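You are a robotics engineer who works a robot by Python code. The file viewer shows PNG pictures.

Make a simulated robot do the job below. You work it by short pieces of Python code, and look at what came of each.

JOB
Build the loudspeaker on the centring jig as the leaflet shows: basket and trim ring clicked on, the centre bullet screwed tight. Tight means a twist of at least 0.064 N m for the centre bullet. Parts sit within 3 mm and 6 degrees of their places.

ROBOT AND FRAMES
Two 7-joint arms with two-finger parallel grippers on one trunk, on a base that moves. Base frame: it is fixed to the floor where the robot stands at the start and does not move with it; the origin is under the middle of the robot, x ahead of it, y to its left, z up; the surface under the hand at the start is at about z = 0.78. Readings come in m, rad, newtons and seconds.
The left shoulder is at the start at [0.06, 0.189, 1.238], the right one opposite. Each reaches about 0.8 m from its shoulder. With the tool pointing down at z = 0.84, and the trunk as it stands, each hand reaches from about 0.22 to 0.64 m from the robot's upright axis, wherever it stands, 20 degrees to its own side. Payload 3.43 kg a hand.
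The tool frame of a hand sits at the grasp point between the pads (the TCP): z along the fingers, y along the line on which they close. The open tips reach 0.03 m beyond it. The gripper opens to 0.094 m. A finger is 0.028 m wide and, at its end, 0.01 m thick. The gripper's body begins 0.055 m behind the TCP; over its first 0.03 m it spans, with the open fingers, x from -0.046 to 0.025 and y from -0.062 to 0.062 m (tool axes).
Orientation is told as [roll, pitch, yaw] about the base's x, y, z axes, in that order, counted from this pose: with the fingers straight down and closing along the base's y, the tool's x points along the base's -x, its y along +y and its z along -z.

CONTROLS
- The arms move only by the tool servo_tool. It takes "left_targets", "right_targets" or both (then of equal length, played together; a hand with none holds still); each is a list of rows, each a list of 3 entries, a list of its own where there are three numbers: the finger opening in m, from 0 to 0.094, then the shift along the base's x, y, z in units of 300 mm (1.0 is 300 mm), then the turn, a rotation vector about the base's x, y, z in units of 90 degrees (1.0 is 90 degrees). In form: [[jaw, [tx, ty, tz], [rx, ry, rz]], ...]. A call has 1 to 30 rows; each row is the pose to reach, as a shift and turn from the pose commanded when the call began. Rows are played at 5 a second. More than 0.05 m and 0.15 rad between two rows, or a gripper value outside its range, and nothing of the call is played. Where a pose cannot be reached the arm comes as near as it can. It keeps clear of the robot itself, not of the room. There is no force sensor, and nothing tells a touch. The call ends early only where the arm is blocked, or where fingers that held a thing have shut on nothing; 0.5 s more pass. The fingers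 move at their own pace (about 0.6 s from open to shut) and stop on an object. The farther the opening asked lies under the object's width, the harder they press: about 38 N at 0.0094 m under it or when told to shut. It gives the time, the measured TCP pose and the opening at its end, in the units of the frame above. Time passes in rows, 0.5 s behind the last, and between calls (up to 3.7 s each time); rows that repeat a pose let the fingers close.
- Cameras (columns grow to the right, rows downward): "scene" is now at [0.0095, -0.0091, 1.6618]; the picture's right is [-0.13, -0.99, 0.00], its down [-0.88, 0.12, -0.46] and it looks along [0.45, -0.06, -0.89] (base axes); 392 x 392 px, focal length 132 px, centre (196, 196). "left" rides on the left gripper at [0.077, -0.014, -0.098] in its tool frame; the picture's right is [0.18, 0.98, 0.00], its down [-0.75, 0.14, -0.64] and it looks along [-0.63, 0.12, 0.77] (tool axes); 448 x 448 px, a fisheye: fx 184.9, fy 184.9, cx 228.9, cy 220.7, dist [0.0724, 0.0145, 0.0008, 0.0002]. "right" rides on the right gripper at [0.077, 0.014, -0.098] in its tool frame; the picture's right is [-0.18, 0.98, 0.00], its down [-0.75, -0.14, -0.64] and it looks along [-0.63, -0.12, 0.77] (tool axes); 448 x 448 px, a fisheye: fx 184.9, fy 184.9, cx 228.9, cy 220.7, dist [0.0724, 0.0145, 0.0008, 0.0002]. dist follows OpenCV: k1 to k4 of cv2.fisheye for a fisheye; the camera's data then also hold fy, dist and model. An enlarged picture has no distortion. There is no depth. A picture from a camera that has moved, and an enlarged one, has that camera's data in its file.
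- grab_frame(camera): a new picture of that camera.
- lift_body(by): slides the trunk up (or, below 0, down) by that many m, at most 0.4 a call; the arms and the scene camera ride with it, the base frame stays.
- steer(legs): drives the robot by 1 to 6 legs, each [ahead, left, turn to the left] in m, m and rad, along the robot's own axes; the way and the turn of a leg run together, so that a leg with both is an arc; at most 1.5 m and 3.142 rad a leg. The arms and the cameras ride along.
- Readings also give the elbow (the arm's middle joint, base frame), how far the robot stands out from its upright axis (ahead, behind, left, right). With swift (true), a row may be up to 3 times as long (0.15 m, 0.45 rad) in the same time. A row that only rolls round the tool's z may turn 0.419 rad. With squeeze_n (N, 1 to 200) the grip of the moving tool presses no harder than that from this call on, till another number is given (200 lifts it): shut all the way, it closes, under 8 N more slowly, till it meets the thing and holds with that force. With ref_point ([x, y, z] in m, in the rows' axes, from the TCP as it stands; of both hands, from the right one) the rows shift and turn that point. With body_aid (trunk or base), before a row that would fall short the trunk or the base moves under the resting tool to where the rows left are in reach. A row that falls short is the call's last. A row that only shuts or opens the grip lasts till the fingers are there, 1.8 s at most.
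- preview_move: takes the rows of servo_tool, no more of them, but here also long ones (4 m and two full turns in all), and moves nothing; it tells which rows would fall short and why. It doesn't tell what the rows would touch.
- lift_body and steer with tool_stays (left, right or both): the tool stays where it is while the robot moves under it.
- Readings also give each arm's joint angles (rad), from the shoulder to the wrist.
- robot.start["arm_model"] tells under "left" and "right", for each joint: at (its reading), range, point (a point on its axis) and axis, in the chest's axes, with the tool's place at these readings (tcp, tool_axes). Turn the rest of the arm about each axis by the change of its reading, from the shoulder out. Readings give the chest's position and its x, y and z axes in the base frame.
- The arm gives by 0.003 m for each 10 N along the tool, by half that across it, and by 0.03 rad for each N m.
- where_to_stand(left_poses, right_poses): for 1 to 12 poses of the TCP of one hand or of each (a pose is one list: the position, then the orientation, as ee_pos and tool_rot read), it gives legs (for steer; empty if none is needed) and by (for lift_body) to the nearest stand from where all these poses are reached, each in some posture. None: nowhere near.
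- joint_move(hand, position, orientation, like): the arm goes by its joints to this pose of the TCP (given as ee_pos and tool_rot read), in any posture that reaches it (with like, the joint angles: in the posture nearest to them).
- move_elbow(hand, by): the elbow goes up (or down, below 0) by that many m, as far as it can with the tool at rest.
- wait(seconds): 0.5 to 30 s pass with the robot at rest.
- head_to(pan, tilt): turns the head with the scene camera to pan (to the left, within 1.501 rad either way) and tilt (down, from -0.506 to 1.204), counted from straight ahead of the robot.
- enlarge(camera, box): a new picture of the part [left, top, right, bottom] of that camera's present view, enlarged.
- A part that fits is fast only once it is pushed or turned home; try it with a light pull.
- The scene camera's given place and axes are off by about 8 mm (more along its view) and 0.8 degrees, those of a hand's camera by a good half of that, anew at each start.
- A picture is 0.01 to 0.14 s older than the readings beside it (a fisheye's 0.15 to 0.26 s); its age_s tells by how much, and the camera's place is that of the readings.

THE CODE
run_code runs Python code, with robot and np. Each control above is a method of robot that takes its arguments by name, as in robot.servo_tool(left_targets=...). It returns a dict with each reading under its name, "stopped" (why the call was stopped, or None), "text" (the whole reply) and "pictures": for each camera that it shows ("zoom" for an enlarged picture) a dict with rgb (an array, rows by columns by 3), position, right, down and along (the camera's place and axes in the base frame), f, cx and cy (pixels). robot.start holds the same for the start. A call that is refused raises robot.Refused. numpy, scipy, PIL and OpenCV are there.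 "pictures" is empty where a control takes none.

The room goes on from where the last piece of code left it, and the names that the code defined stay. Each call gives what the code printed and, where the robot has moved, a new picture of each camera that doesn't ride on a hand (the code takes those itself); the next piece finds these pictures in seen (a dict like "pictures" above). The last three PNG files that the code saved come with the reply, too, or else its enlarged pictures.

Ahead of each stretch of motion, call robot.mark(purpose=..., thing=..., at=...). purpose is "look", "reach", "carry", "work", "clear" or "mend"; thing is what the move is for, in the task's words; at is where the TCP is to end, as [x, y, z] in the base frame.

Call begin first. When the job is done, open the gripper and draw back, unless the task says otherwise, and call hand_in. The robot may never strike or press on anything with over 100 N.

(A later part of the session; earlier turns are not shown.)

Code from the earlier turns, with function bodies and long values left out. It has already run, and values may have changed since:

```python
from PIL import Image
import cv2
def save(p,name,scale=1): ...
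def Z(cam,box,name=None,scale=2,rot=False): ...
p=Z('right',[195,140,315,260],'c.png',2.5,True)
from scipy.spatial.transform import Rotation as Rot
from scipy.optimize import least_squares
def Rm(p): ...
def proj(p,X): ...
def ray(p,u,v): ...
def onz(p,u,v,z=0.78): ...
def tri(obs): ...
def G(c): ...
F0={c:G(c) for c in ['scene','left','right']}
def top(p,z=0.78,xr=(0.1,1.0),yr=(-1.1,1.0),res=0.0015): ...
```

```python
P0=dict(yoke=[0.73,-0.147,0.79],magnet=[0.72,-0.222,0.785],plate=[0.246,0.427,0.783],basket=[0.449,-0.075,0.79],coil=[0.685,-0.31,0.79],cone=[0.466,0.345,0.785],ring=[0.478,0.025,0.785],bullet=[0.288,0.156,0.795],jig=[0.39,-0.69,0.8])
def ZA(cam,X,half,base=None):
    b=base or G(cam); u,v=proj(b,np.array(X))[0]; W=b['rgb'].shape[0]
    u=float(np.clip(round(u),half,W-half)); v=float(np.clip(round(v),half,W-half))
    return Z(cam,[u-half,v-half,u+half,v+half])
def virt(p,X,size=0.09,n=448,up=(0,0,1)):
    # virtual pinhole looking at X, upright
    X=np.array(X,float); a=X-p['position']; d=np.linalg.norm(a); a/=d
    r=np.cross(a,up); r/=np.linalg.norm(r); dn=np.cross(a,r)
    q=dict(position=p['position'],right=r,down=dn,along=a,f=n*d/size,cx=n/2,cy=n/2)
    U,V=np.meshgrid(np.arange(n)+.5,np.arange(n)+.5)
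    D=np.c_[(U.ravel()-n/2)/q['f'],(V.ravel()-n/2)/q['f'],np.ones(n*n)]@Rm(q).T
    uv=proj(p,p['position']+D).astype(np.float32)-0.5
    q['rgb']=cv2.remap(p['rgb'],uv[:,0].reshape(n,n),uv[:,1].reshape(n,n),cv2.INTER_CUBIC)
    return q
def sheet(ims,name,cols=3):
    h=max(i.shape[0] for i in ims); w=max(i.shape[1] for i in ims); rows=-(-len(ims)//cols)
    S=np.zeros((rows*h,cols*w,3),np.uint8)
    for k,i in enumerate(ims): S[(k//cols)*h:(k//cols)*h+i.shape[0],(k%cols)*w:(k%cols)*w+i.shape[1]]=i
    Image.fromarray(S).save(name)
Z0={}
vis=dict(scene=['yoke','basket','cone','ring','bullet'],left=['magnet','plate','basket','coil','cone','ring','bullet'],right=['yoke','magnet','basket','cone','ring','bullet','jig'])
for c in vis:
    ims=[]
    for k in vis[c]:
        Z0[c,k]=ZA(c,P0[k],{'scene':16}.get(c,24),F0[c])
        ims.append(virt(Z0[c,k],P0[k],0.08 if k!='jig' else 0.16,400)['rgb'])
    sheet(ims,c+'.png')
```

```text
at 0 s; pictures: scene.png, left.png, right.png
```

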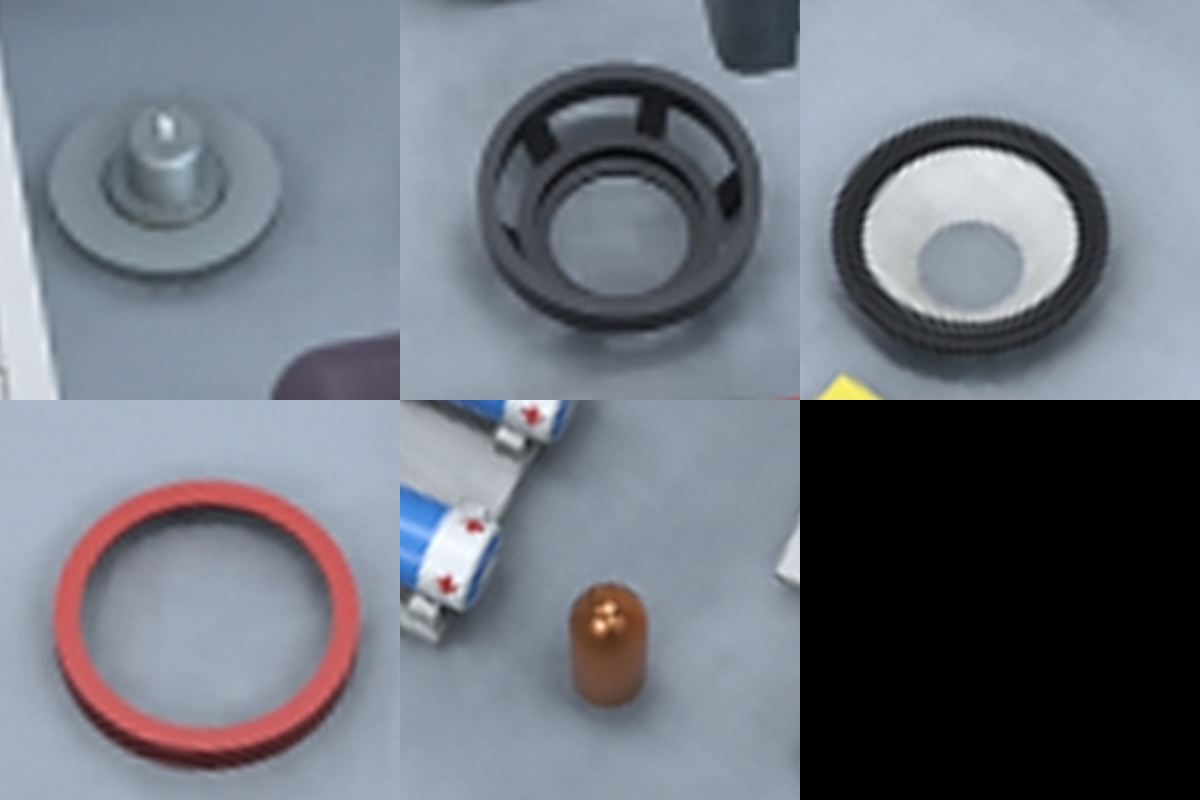

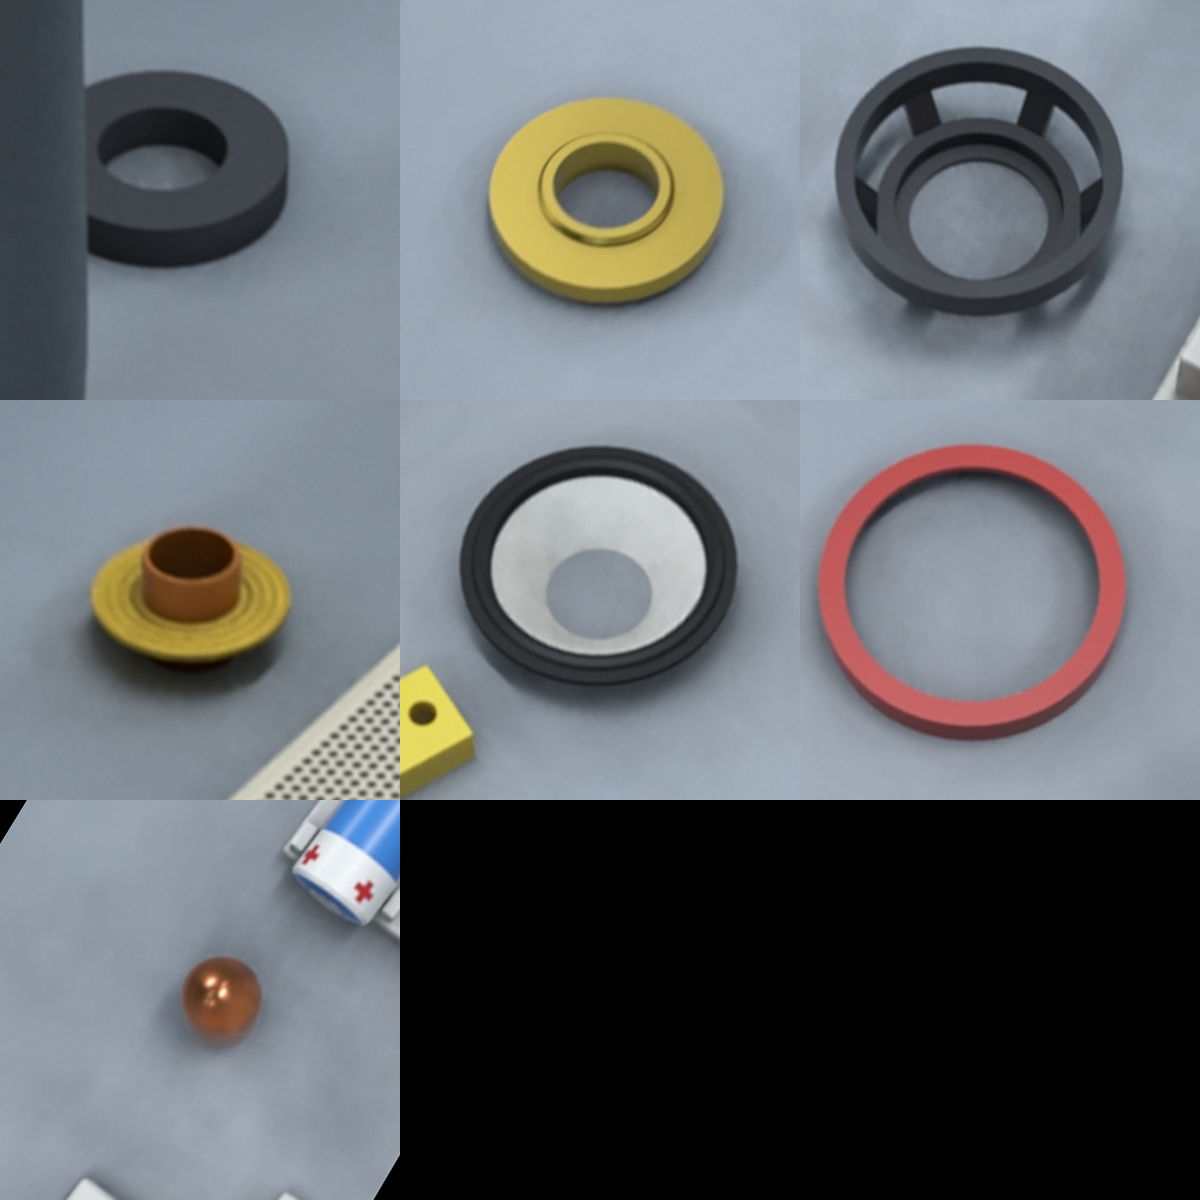

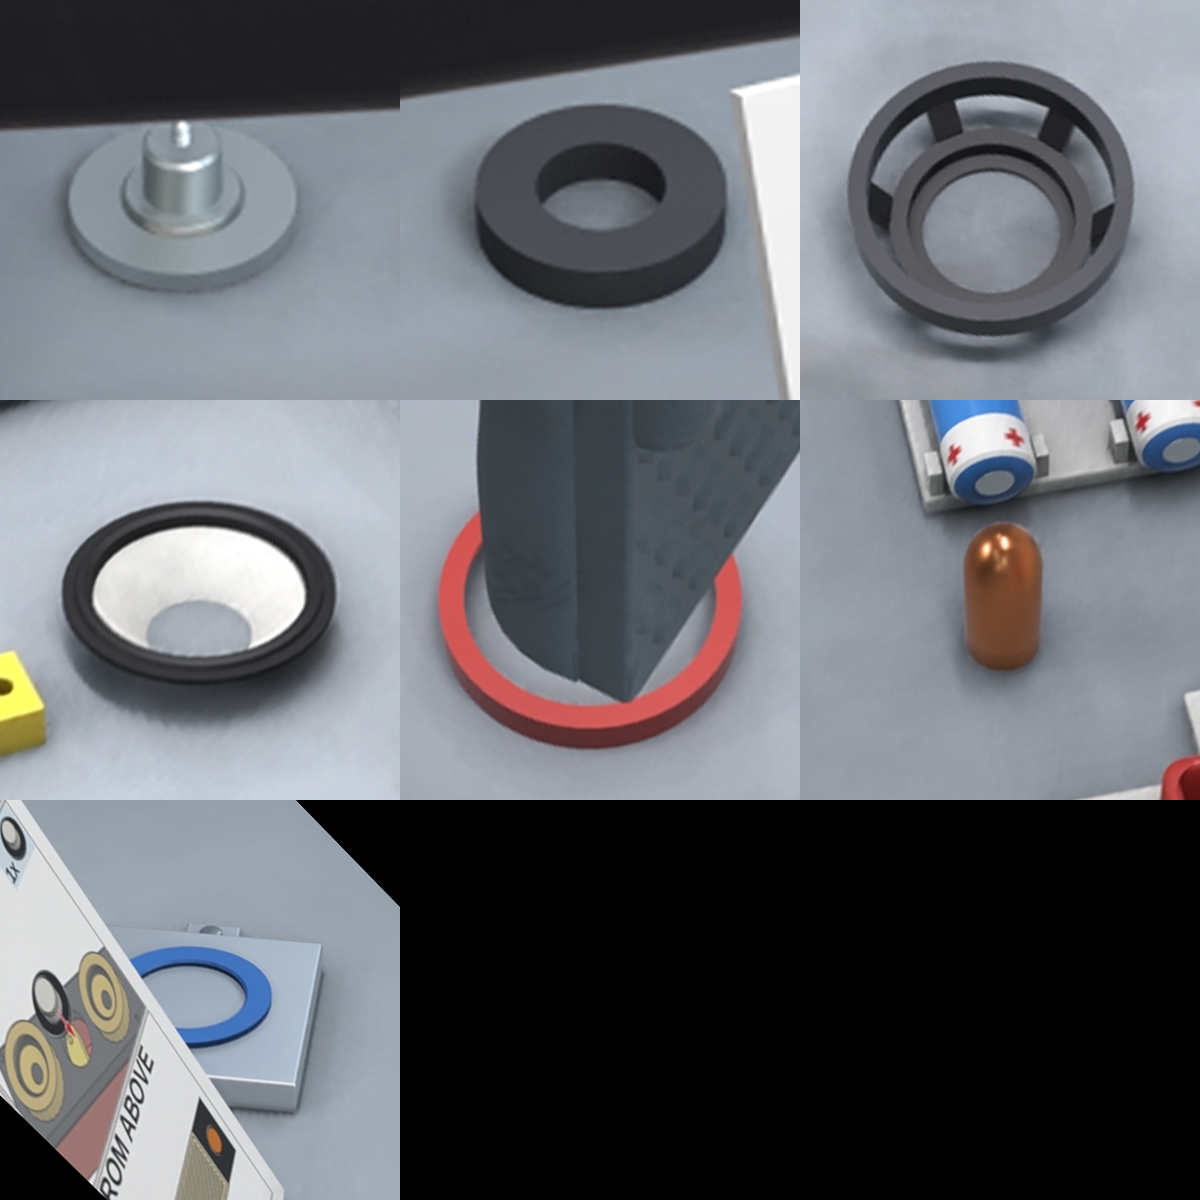

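```python
r=robot.grab_frame(camera='left'); print(r['text']); print(r.keys())
a=Z('right',[110,170,200,260]); b=Z('right',[275,155,365,245]); c=Z('left',[90,160,180,250]); d=Z('left',[270,180,360,270])
e=Z('scene',[132,160,174,202]); f=Z('scene',[192,160,234,202])
sheet([x['rgb'] for x in (a,b,c,d,e,f)],'a.png')
Z('scene',[100,190,300,390],'b.png',2.5)
Z('right',[170,0,310,140],'c.png',2,True)
```

```text
taken
dict_keys(['stopped', 'text', 'taken', 'pictures'])
at 0 s; pictures: a.png, b.png, c.png
```

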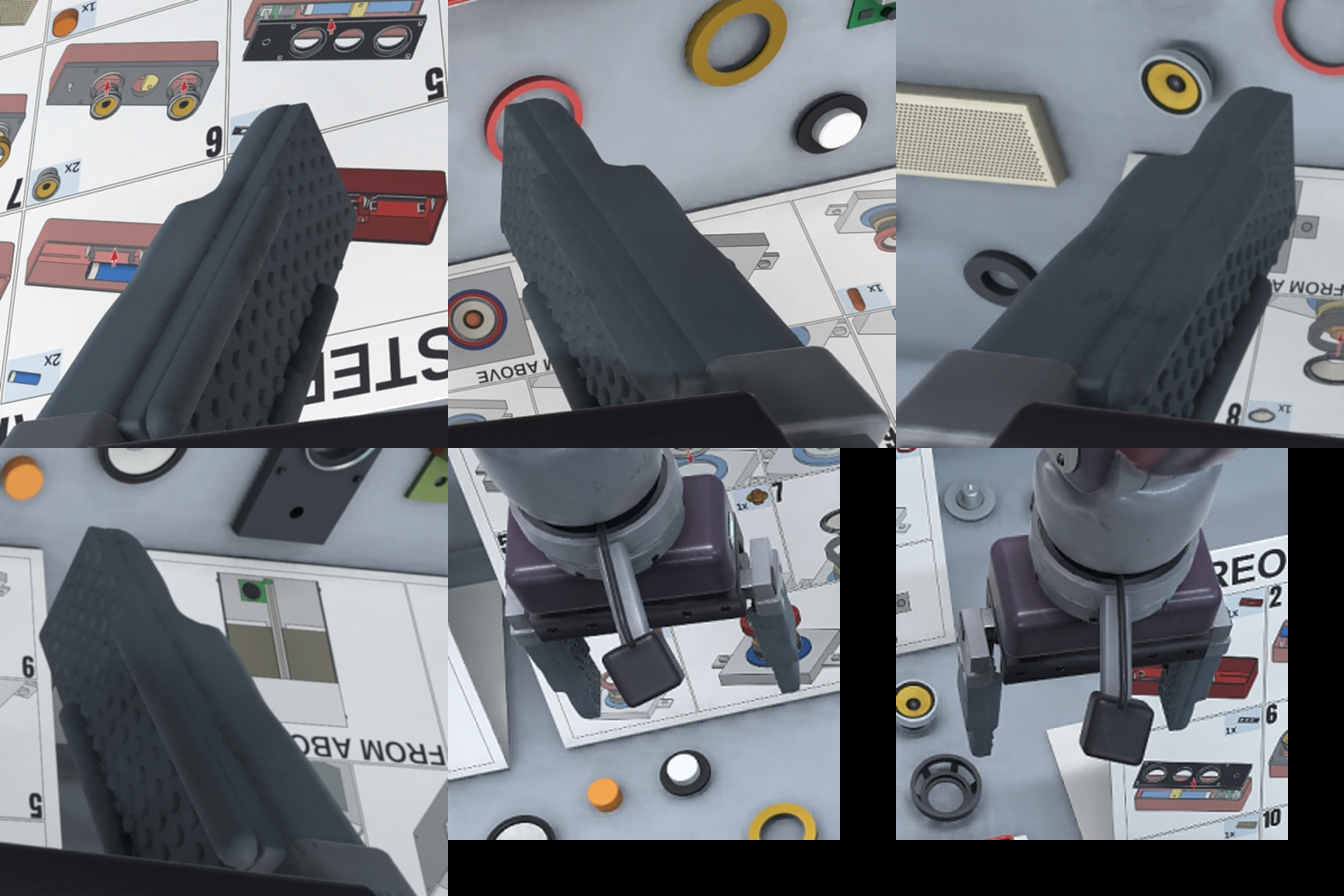

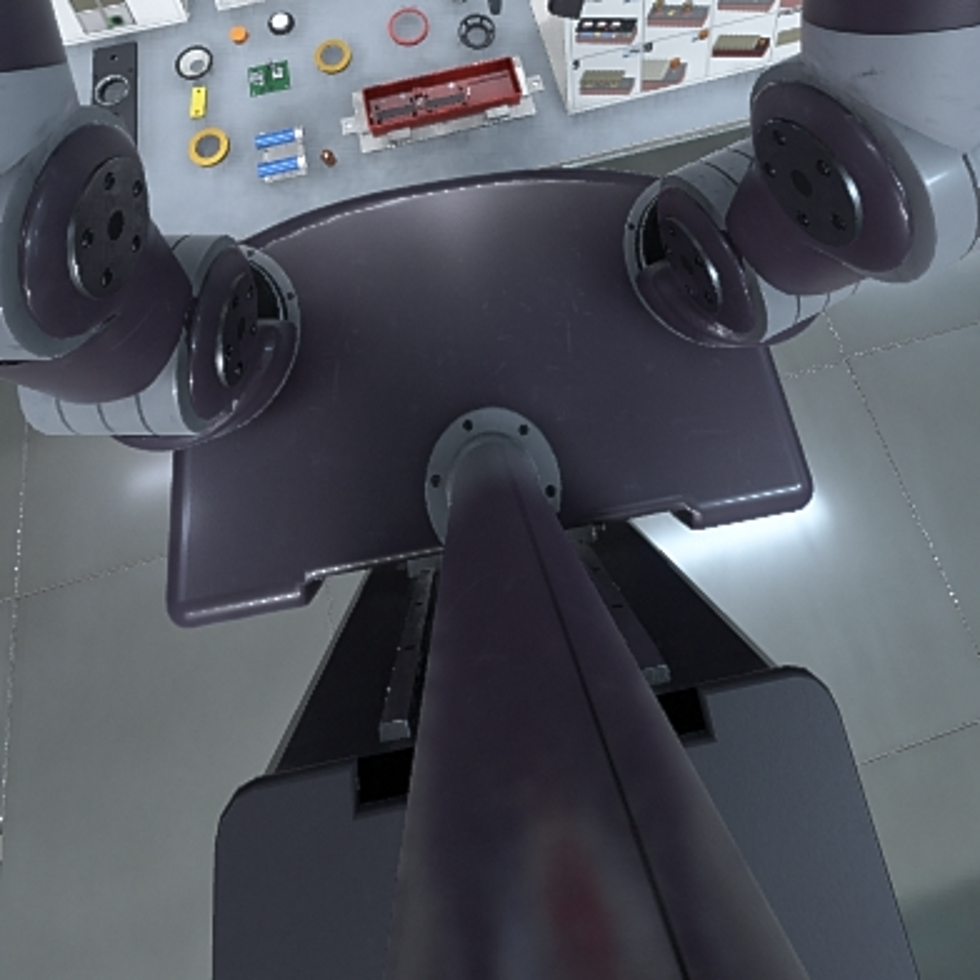

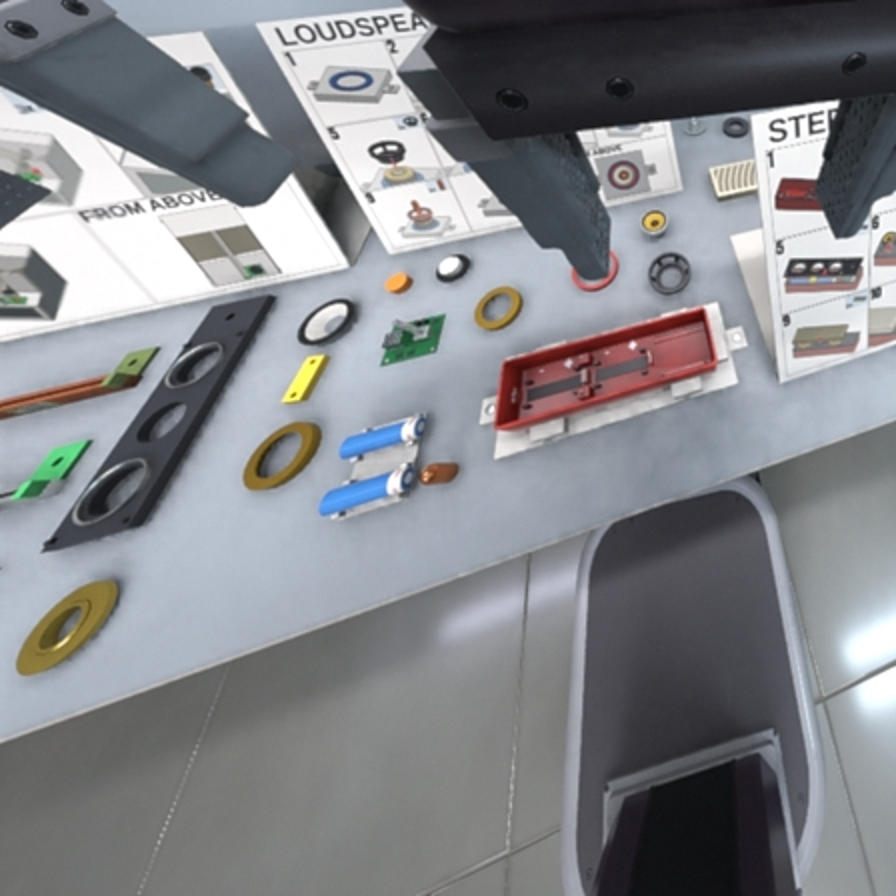

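```python
def grid(p,scale=2,step=50):
    im=cv2.resize(p['rgb'],None,fx=scale,fy=scale,interpolation=cv2.INTER_CUBIC)
    return im
# rough corners from the top views
def tri2(a):
    A=np.zeros((3,3));b=np.zeros(3)
    for c,(px,py) in a:
        X=np.array([1.0-py*0.0015,1.0-px*0.0015,0.78]); o=F0[c]['position']; d=(X-o)/np.linalg.norm(X-o); M=np.eye(3)-np.outer(d,d); A+=M;b+=M@o
    return np.linalg.solve(A,b)
print('stereo top left',tri2([('left',(1082,218)),('right',(838,165))]))
print('stereo bot left',tri2([('left',(791,460)),('right',(790,464)),('scene',(797,464))]))
print('loud bot left',tri2([('left',(453,292)),('right',(458,297)),('scene',(458,304))]))
print('loud bot right',tri2([('right',(737,272)),('scene',(741,272))]))
ps=Z('scene',[135,135,200,200])
for z in [0.95,0.98,1.0,1.03]: print('loud top right',onz(ps,1055/3,100/3,z))
a=Z('scene',[0,190,110,300]); b=Z('scene',[215,195,275,255]); c=Z('scene',[290,160,370,240]); d=Z('scene',[40,230,140,330])
sheet([grid(x,1.5) for x in (a,b,c,d)],'a.png',2)
```

```text
stereo top left [ 0.4529 -0.1662  1.0468]
stereo bot left [ 0.3073 -0.1924  0.7706]
loud bot left [0.5585 0.32   0.772 ]
loud bot right [ 0.5695 -0.1066  0.8114]
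loud top right [ 0.854  -0.1026  0.95  ]
loud top right [ 0.8184 -0.0986  0.98  ]
loud top right [ 0.7947 -0.096   1.    ]
loud top right [ 0.7591 -0.092   1.03  ]
at 0 s; pictures: a.png
```

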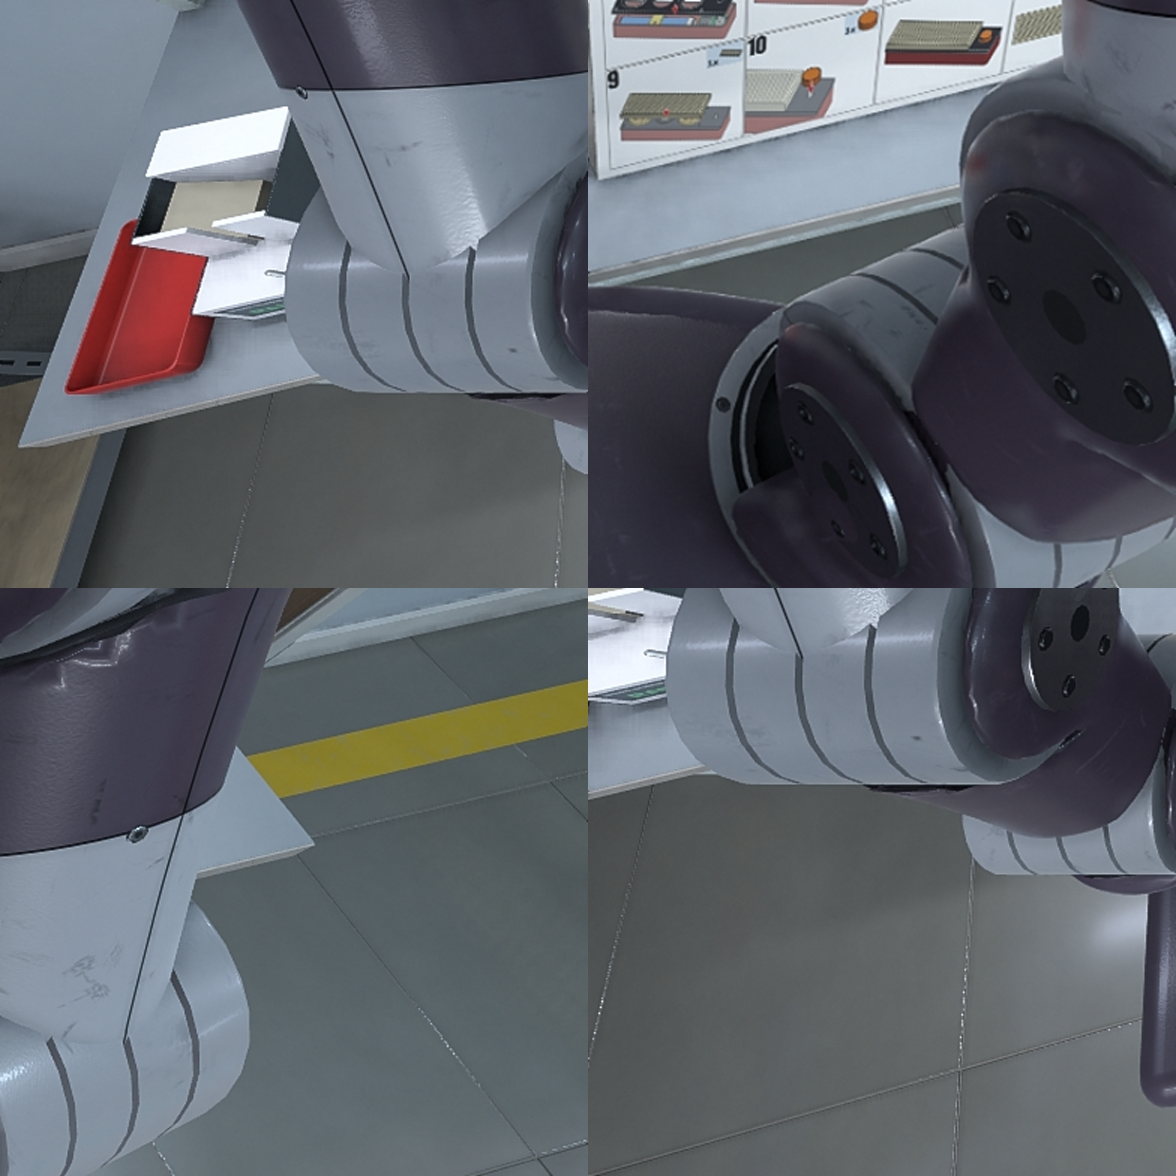

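```python
R0=np.diag([-1.,1,-1])
def Rtool(rpy): return Rot.from_euler('xyz',rpy).as_matrix()@R0
S0=robot.start
FG={('right',-1):Z('right',[140,178,185,223]),('right',1):Z('right',[275,158,320,203]),('left',-1):Z('left',[135,162,180,207]),('left',1):Z('left',[272,184,317,229])}
ims=[]
for (c,s),p in FG.items():
    R=Rtool(S0[c+'_tool_rot']); t=np.array(S0[c+'_ee_pos'])
    print(c,R.T@(p['position']-t),(R.T@Rm(p)).T.ravel())
    im=np.clip(grid(p,1.5).astype(float)*1.8,0,255).astype(np.uint8)
    for x in (-0.014,0.014):
        u,v=proj(p,t+R@np.array([x,s*0.047,0.03]))[0]*1.5; cv2.circle(im,(int(u),int(v)),3,(255,0,0),-1)
    ims.append(im)
sheet(ims,'a.png',2)
print({k:v for k,v in S0['pictures']['scene'].items() if k!='rgb'},S0['pictures'].keys())
```

```text
right [ 0.0768  0.0147 -0.0982] [-0.1857  0.9826  0.0012 -0.7528 -0.1416 -0.6428 -0.6315 -0.1203  0.766 ]
right [ 0.0768  0.0147 -0.0982] [-0.1857  0.9826  0.0012 -0.7528 -0.1416 -0.6428 -0.6315 -0.1203  0.766 ]
left [ 0.074  -0.0137 -0.0976] [ 0.1856  0.9826 -0.0001 -0.7534  0.1422 -0.642  -0.6309  0.1192  0.7667]
left [ 0.074  -0.0137 -0.0976] [ 0.1856  0.9826 -0.0001 -0.7534  0.1422 -0.642  -0.6309  0.1192  0.7667]
{'position': array([ 0.0095, -0.0091,  1.6618]), 'right': array([-0.1342, -0.991 ,  0.0002]), 'down': array([-0.8814,  0.1193, -0.4571]), 'along': array([ 0.4529, -0.0615, -0.8894]), 'f': 131.7, 'cx': 196.0, 'cy': 196.0, 'age_s': 0.037} dict_keys(['scene', 'right', 'left'])
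at 0 s; pictures: a.png
```

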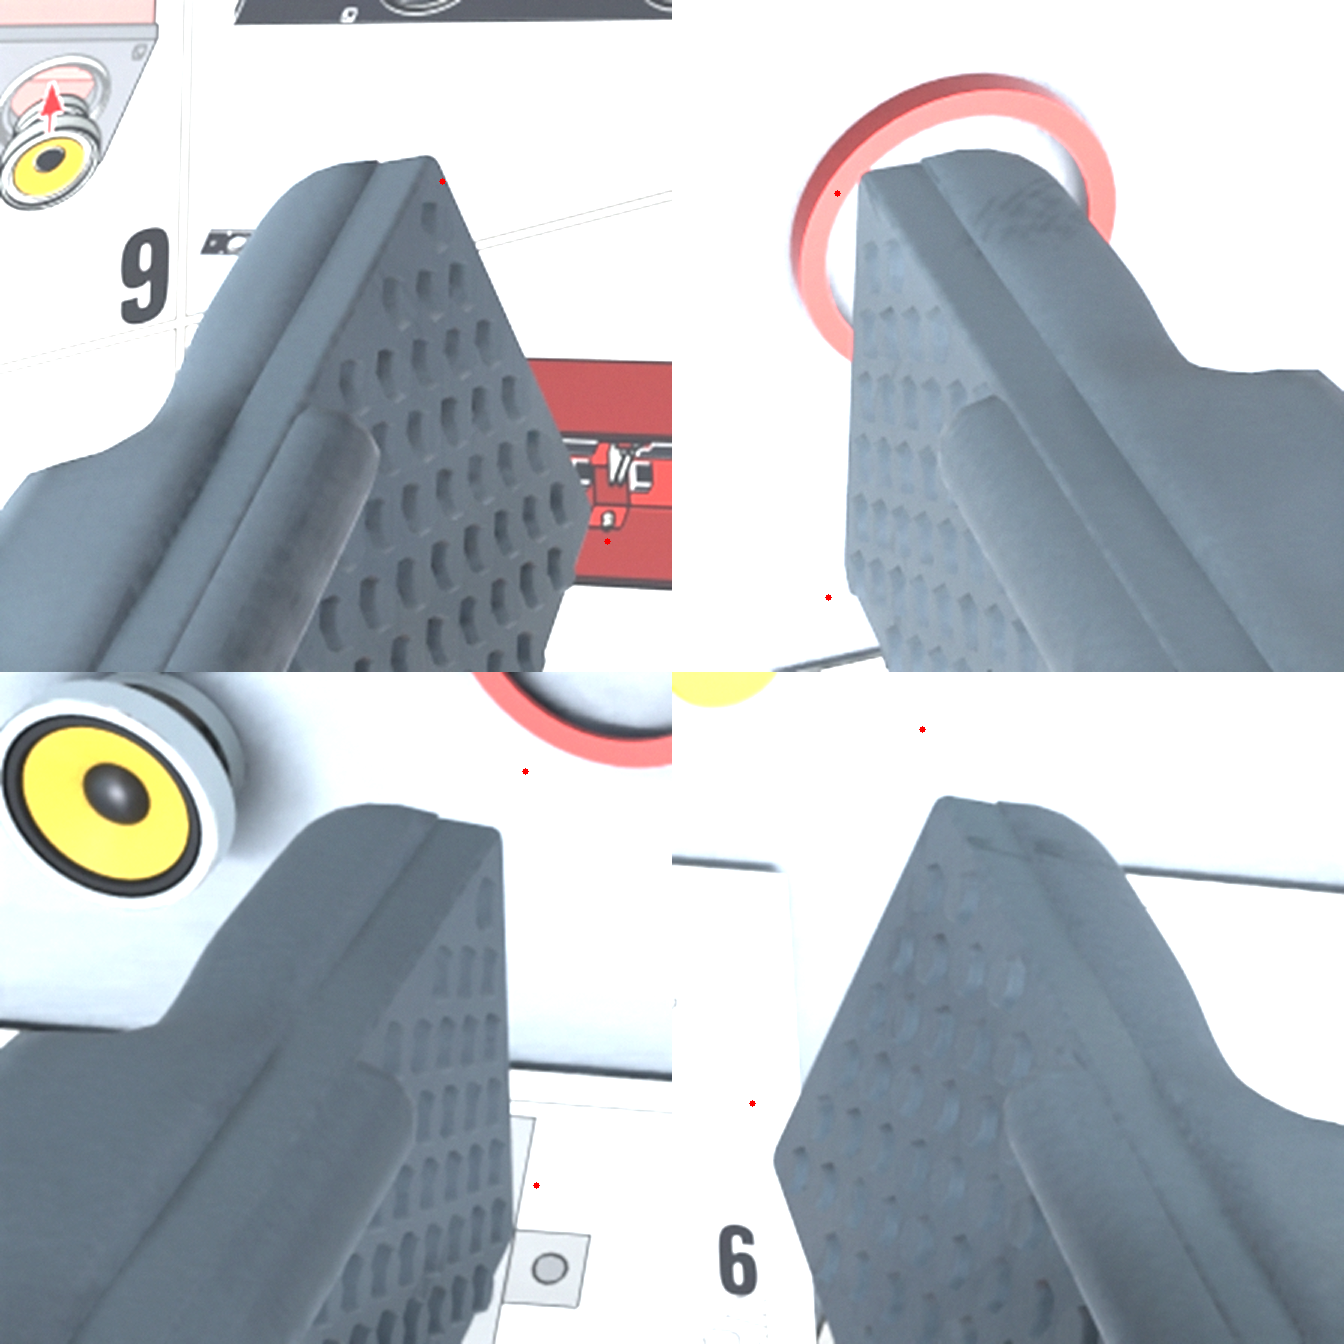

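```python
import time, pickle
for c in ['left','right']: print(S0['pictures'][c]['position'],F0[c]['position'])
t0=time.time()
a=ZA('left',[0.4529,-0.1662,1.0468],30,F0['left']); b=ZA('right',[0.4529,-0.1662,1.0468],30,F0['right']); s=Z('scene',[215,145,275,205])
print(time.time()-t0)
va=virt(a,[0.4529,-0.1662,1.0468],0.06,400); vb=virt(b,[0.4529,-0.1662,1.0468],0.06,400)
sheet([va['rgb'],vb['rgb'],s['rgb']],'a.png')
```

```text
[0.3149 0.1257 1.2214] [0.3149 0.1257 1.2214]
[ 0.2524 -0.1056  1.2187] [ 0.2524 -0.1056  1.2187]
1.04756760597229
at 0 s; pictures: a.png
```

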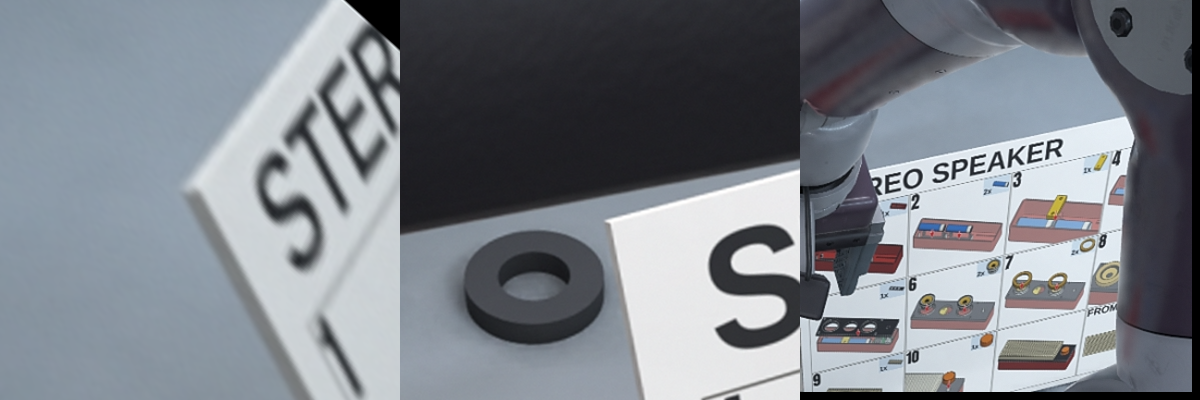

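```python
print(tri([(va,199,194),(vb,211,223)]))
for z in [1.03,1.05,1.07]: print(onz(s,100,163,z),onz(s,300,119,z))
pr=Z('right',[20,150,110,240])
print('stereo bottom right',onz(pr,448-285/2,448-537/2,0.781),'top right?',onz(pr,448-442/2,448-2/2,1.0))
def tiles(cam,box,step=60,half=34):
    out=[]
    for v in np.arange(box[1]+step/2,box[3],step):
        for u in np.arange(box[0]+step/2,box[2],step):
            W=392 if cam=='scene' else 448
            uu=float(np.clip(u,half,W-half)); vv=float(np.clip(v,half,W-half))
            out.append(Z(cam,[uu-half,vv-half,uu+half,vv+half]))
    return out
T0={'left':tiles('left',[40,60,400,280],45,25),'right':tiles('right',[50,80,420,280],45,25),'scene':tiles('scene',[120,135,275,235],50,28)}
AM=robot.start['arm_model']
def fk(hand,q):
    m=AM[hand]; R=np.eye(3); t=np.zeros(3); pts=[]
    for i in range(7):
        a=np.array(m['axis'][i]); a/=np.linalg.norm(a); p=np.array(m['point'][i]); pts.append(R@p+t)
        Ri=Rot.from_rotvec(a*(q[i]-m['at'][i])).as_matrix()
        t=R@(p-Ri@p)+t; R=R@Ri
    return R@np.array(m['tcp'])+t, R@np.array(m['tool_axes']).T, np.array(pts)
def Rz(d): return Rot.from_euler('z',d,degrees=True).as_matrix()
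def ori(yaw,tilt=0):
    # tilt>0 leans the hand toward its camera side
    return Rz(yaw)@Rot.from_euler('y',-tilt,degrees=True).as_matrix()@R0
def ik(hand,P,R,stand,h=1.238,q0=None):
    Rb=Rz(stand[2]); tb=np.array([stand[0],stand[1],h]); Pl=Rb.T@(np.array(P)-tb); Rl=Rb.T@R
    m=AM[hand]; rg=np.array(m['range']); q0=np.array(m['at']) if q0 is None else np.array(q0)
    s=1 if hand=='left' else -1
    az=np.arctan2(Pl[1]-s*0.189,Pl[0]-0.059); q=q0.copy(); q[0]=s*az
    yw=np.arctan2(-Rl[1,0],-Rl[0,0]); q[6]=s*((yw-az+np.pi)%(2*np.pi)-np.pi)
    q=np.clip(q,rg[:,0]+.02,rg[:,1]-.02); qq=q.copy()
    def f(q):
        p,Rr,_=fk(hand,q); return np.r_[(p-Pl)*10,Rot.from_matrix(Rr@Rl.T).as_rotvec(),(q-qq)*0.005]
    r=least_squares(f,q,bounds=(rg[:,0],rg[:,1])); p,Rr,pts=fk(hand,r.x)
    return r.x,np.linalg.norm(p-Pl),pts@Rb.T+tb
ST=(0.11,-0.387,-20)
for n,P,R in [('yoke',[0.728,-0.149,0.82],ori(94,15)),('yokeup',[0.66,-0.25,1.12],ori(70,15)),('mag',[0.72,-0.222,0.811],ori(94)),('coil',[0.685,-0.31,0.83],ori(0)),('jig',[0.385,-0.695,0.835],ori(0,15)),('jig0',[0.39,-0.695,0.83],ori(0)),('jig90',[0.39,-0.695,0.86],ori(95)),('jigup',[0.39,-0.695,1.12],ori(0)),('basket',[0.449,-0.075,0.82],ori(0)),('transit',[0.47,-0.25,1.12],ori(0)),('bullet',[0.288,0.156,0.83],ori(0))]:
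    q,e,pts=ik('left',P,R,ST); print(n,q.round(2),round(e,4),pts[3].round(2))
q,e,pts=ik('right',[0.39,-0.89,0.94],ori(80,22),ST); print(q.round(2),e,pts[3])
```

```text
(array([ 0.4526, -0.1678,  1.045 ]), [0.002175539581223341, 0.002175539581223416])
[ 0.4779 -0.2805  1.03  ] [ 0.5033 -0.4812  1.03  ]
[ 0.463  -0.2719  1.05  ] [ 0.4877 -0.4663  1.05  ]
[ 0.4482 -0.2633  1.07  ] [ 0.472  -0.4514  1.07  ]
stereo bottom right [ 0.338  -0.6046  0.781 ] top right? [ 0.4917 -0.6313  1.    ]
yoke [ 0.4   1.47  0.12  0.92 -0.43  0.68  1.93] 0.0 [ 0.55 -0.21  1.22]
yokeup [ 0.18  0.46  0.24  1.64 -0.37  0.79  1.65] 0.0 [ 0.43 -0.26  1.48]
mag [ 0.36  1.43  0.14  1.   -0.    0.57  1.63] 0.0 [ 0.55 -0.22  1.23]
coil [ 0.17  1.27  0.24  1.18 -0.    0.46  0.18] 0.0 [ 0.54 -0.28  1.26]
jig [-1.01  1.29  0.27  1.06 -0.53  0.52  1.81] 0.0 [ 0.3  -0.53  1.25]
jig0 [-0.89  1.37  0.15  1.04  0.    0.58  1.24] 0.0 [ 0.33 -0.53  1.24]
jig90 [-0.89  1.27  0.17  1.11  0.    0.59  2.9 ] 0.0 [ 0.33 -0.53  1.27]
jigup [-0.89  0.86 -0.21  1.51  0.    0.96  1.24] 0.0004 [ 0.31 -0.46  1.45]
basket [ 0.96  0.89  0.73  1.7   0.01 -0.17 -0.62] 0.0 [ 0.46 -0.07  1.3 ]
transit [ 0.26 -0.05  0.36  2.3  -0.    0.54  0.09] 0.0 [ 0.3  -0.24  1.54]
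bullet [ 1.77  1.07  0.42  1.44 -0.01  0.21 -1.42] 0.0 [0.27 0.07 1.29]
[ 0.6   1.03  0.2   1.35  0.36  0.87 -2.62] 1.973026995787949e-06 [ 0.2749 -0.8255  1.3407]
at 0 s; pictures: 133_zoom.png, 134_zoom.png, 135_zoom.png
```

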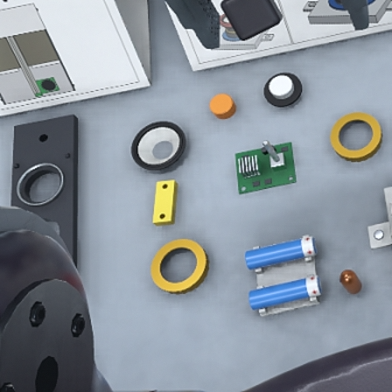

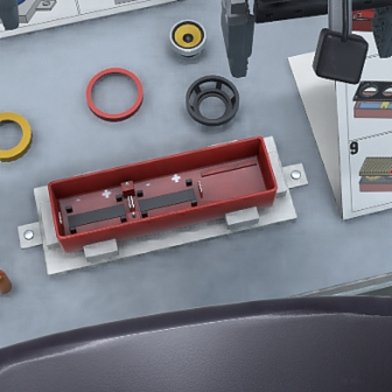

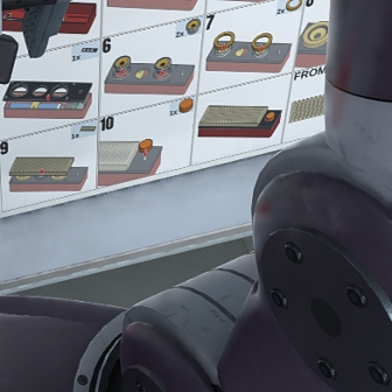

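```python
LAST=dict(robot.start); LOG=[]
def upd(r,show=True):
    global LAST
    for k,v in r.items():
        if k!='pictures': LAST[k]=v
    LOG.append({k:v for k,v in r.items() if k!='pictures'})
    if show: print(r['text'])
    return r
def leg_to(x,y,hd):
    x0,y0,h0=LAST['robot x, y, heading']; th=np.radians(hd)-h0
    v=Rz(-np.degrees(h0+th/2))@np.array([x-x0,y-y0,0])/np.sinc(th/2/np.pi)
    return [float(v[0]),float(v[1]),float(th)]
robot.mark(purpose='reach',thing='pole plate (yoke)',at=[0.728,-0.149,0.82])
lg=leg_to(0.12,-0.39,-20); print(lg)
r=upd(robot.steer(legs=[lg]))
F1={c:G(c) for c in ['scene','left','right']}
for c in ['left','right']:
    R=Rtool(LAST[c+'_tool_rot']); t=np.array(LAST[c+'_ee_pos']); p=F1[c]
    print(c,R.T@(p['position']-t),(R.T@Rm(p)).T.ravel())
sheet([grid(F1['left'],1.6)[::-1,::-1],grid(F1['right'],1.6)[::-1,::-1]],'a.png',2)
sheet([top(F1['left']),top(F1['right'])],'b.png',1)
```

```text
[0.18729854446356217, -0.3652855572088351, -0.3500658503988659]
time: 2.4
left_ee_pos: [0.5326, -0.4031, 1.1241]
left_tool_rot: [0.004, 0.003, -0.362]
left_finger_gap: 0.0939
left_joint angles: [-0.147, 0.19, 0.293, 1.979, 0.0, 0.679, 0.147]
left_elbow: [0.3609, -0.3047, 1.5194]
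right_ee_pos: [0.384, -0.6253, 1.1208]
right_tool_rot: [0.006, 0.005, -0.361]
right_finger_gap: 0.094
right_joint angles: [-0.257, 0.059, 0.298, 2.201, 0.0, 0.583, 0.257]
right_elbow: [0.2049, -0.6001, 1.53]
trunk travel left (down, up): [-0.81, 0.18]
robot x, y, heading: [0.1191, -0.3935, -0.357]
stands out: [0.438, 0.243, 0.26, 0.273]
chest position: [0.1216, -0.3978, 1.2373]
chest axes: [[0.9357, -0.3528, -0.0026], [0.3528, 0.9357, 0.0033], [0.0012, -0.004, 1.0]]
head pan, tilt: [-0.134, 1.094]
left [ 0.0759 -0.0136 -0.0975] [ 0.1842  0.9829  0.0007 -0.7544  0.1418 -0.6409 -0.63    0.1177  0.7676]
right [ 0.0765  0.0158 -0.0973] [-0.1852  0.9827  0.0027 -0.7518 -0.14   -0.6444 -0.6328 -0.1214  0.7647]
at 2 s; pictures: scene, a.png, b.png
```

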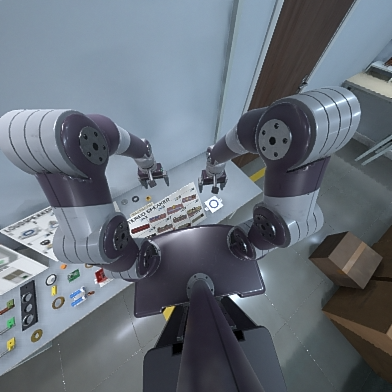

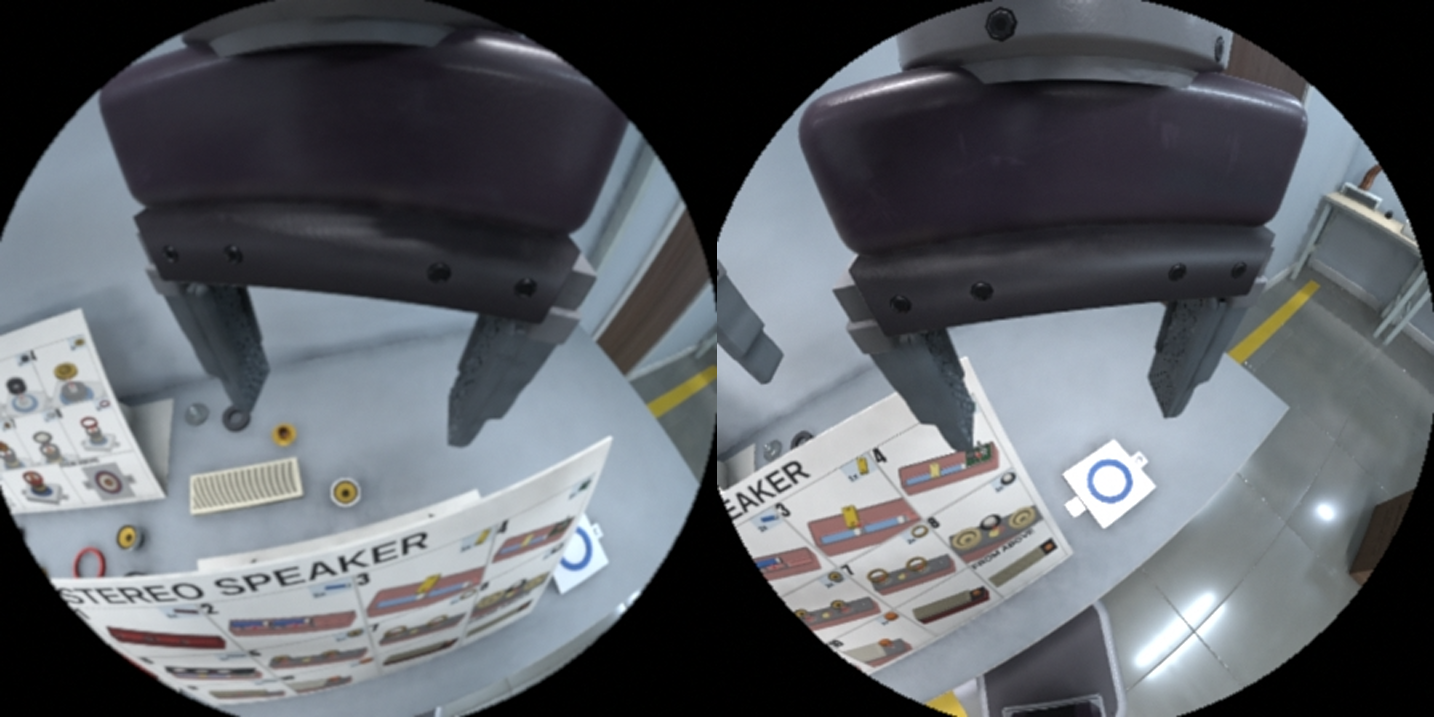

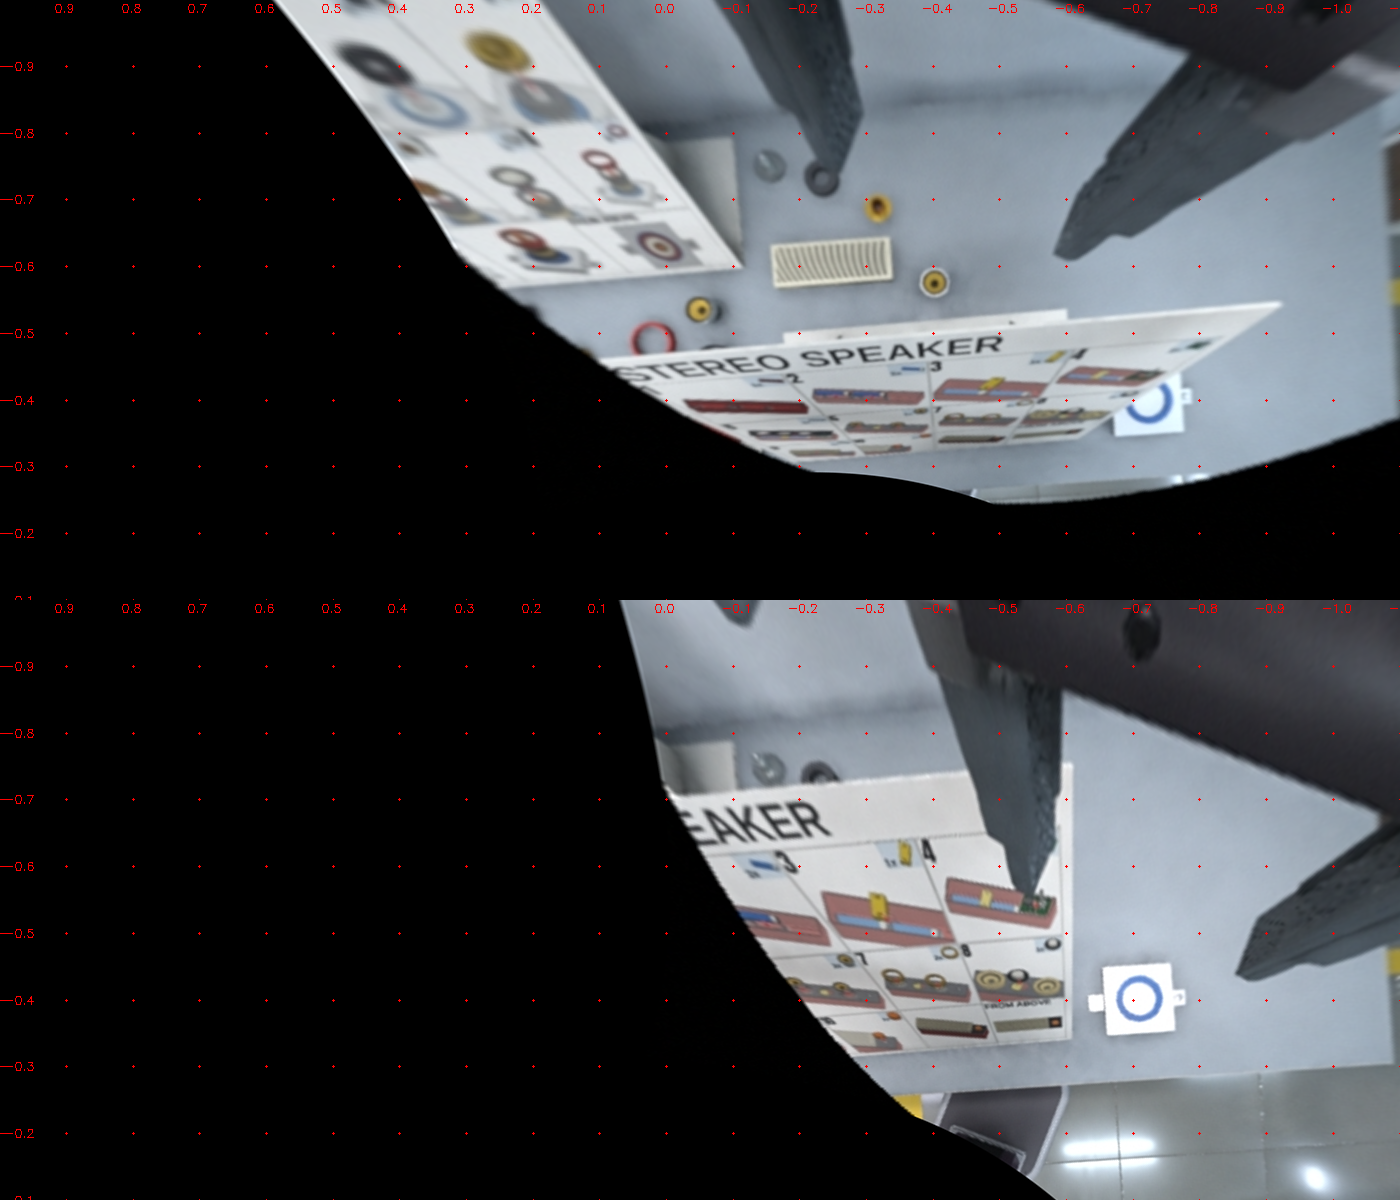

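```python
F1b={c:G(c) for c in ['scene','left','right']}
for c in F1: print(c,F1[c]['position'],F1b[c]['position'],F1[c]['along'],F1b[c]['along'])
F1=F1b
P0.update(yoke=[0.74,-0.15,0.785],magnet=[0.725,-0.228,0.785],coil=[0.682,-0.312,0.79],jig=[0.398,-0.705,0.795])
Z1={}; ims=[]
for c,ks in dict(left=['yoke','magnet','coil','jig','ring'],right=['yoke','jig'],scene=['jig','plate','cone','bullet']).items():
    for k in ks:
        Z1[c,k]=ZA(c,P0[k],{'scene':18}.get(c,26 if k!='jig' else 36),F1[c])
        ims.append(virt(Z1[c,k],P0[k],0.08 if k!='jig' else 0.16,400)['rgb'])
sheet(ims,'a.png',4)
e1=Z('left',[320,120,448,270],'b.png',2,True)
T1={'left':tiles('left',[40,20,440,260],45,25),'right':tiles('right',[160,40,440,240],45,25),'scene':tiles('scene',[110,180,230,240],50,28)}
```

```text
scene [ 0.1256 -0.411   1.6617] [ 0.1256 -0.411   1.6617] [ 0.4019 -0.2141 -0.8903] [ 0.4019 -0.2141 -0.8903]
left [ 0.4569 -0.3894  1.2218] [ 0.4569 -0.3894  1.2218] [ 0.6298 -0.1094 -0.769 ] [ 0.6298 -0.1094 -0.769 ]
right [ 0.3183 -0.5842  1.2186] [ 0.3183 -0.5842  1.2186] [ 0.5472 -0.3314 -0.7686] [ 0.5472 -0.3314 -0.7686]
at 2 s; pictures: a.png, b.png
```

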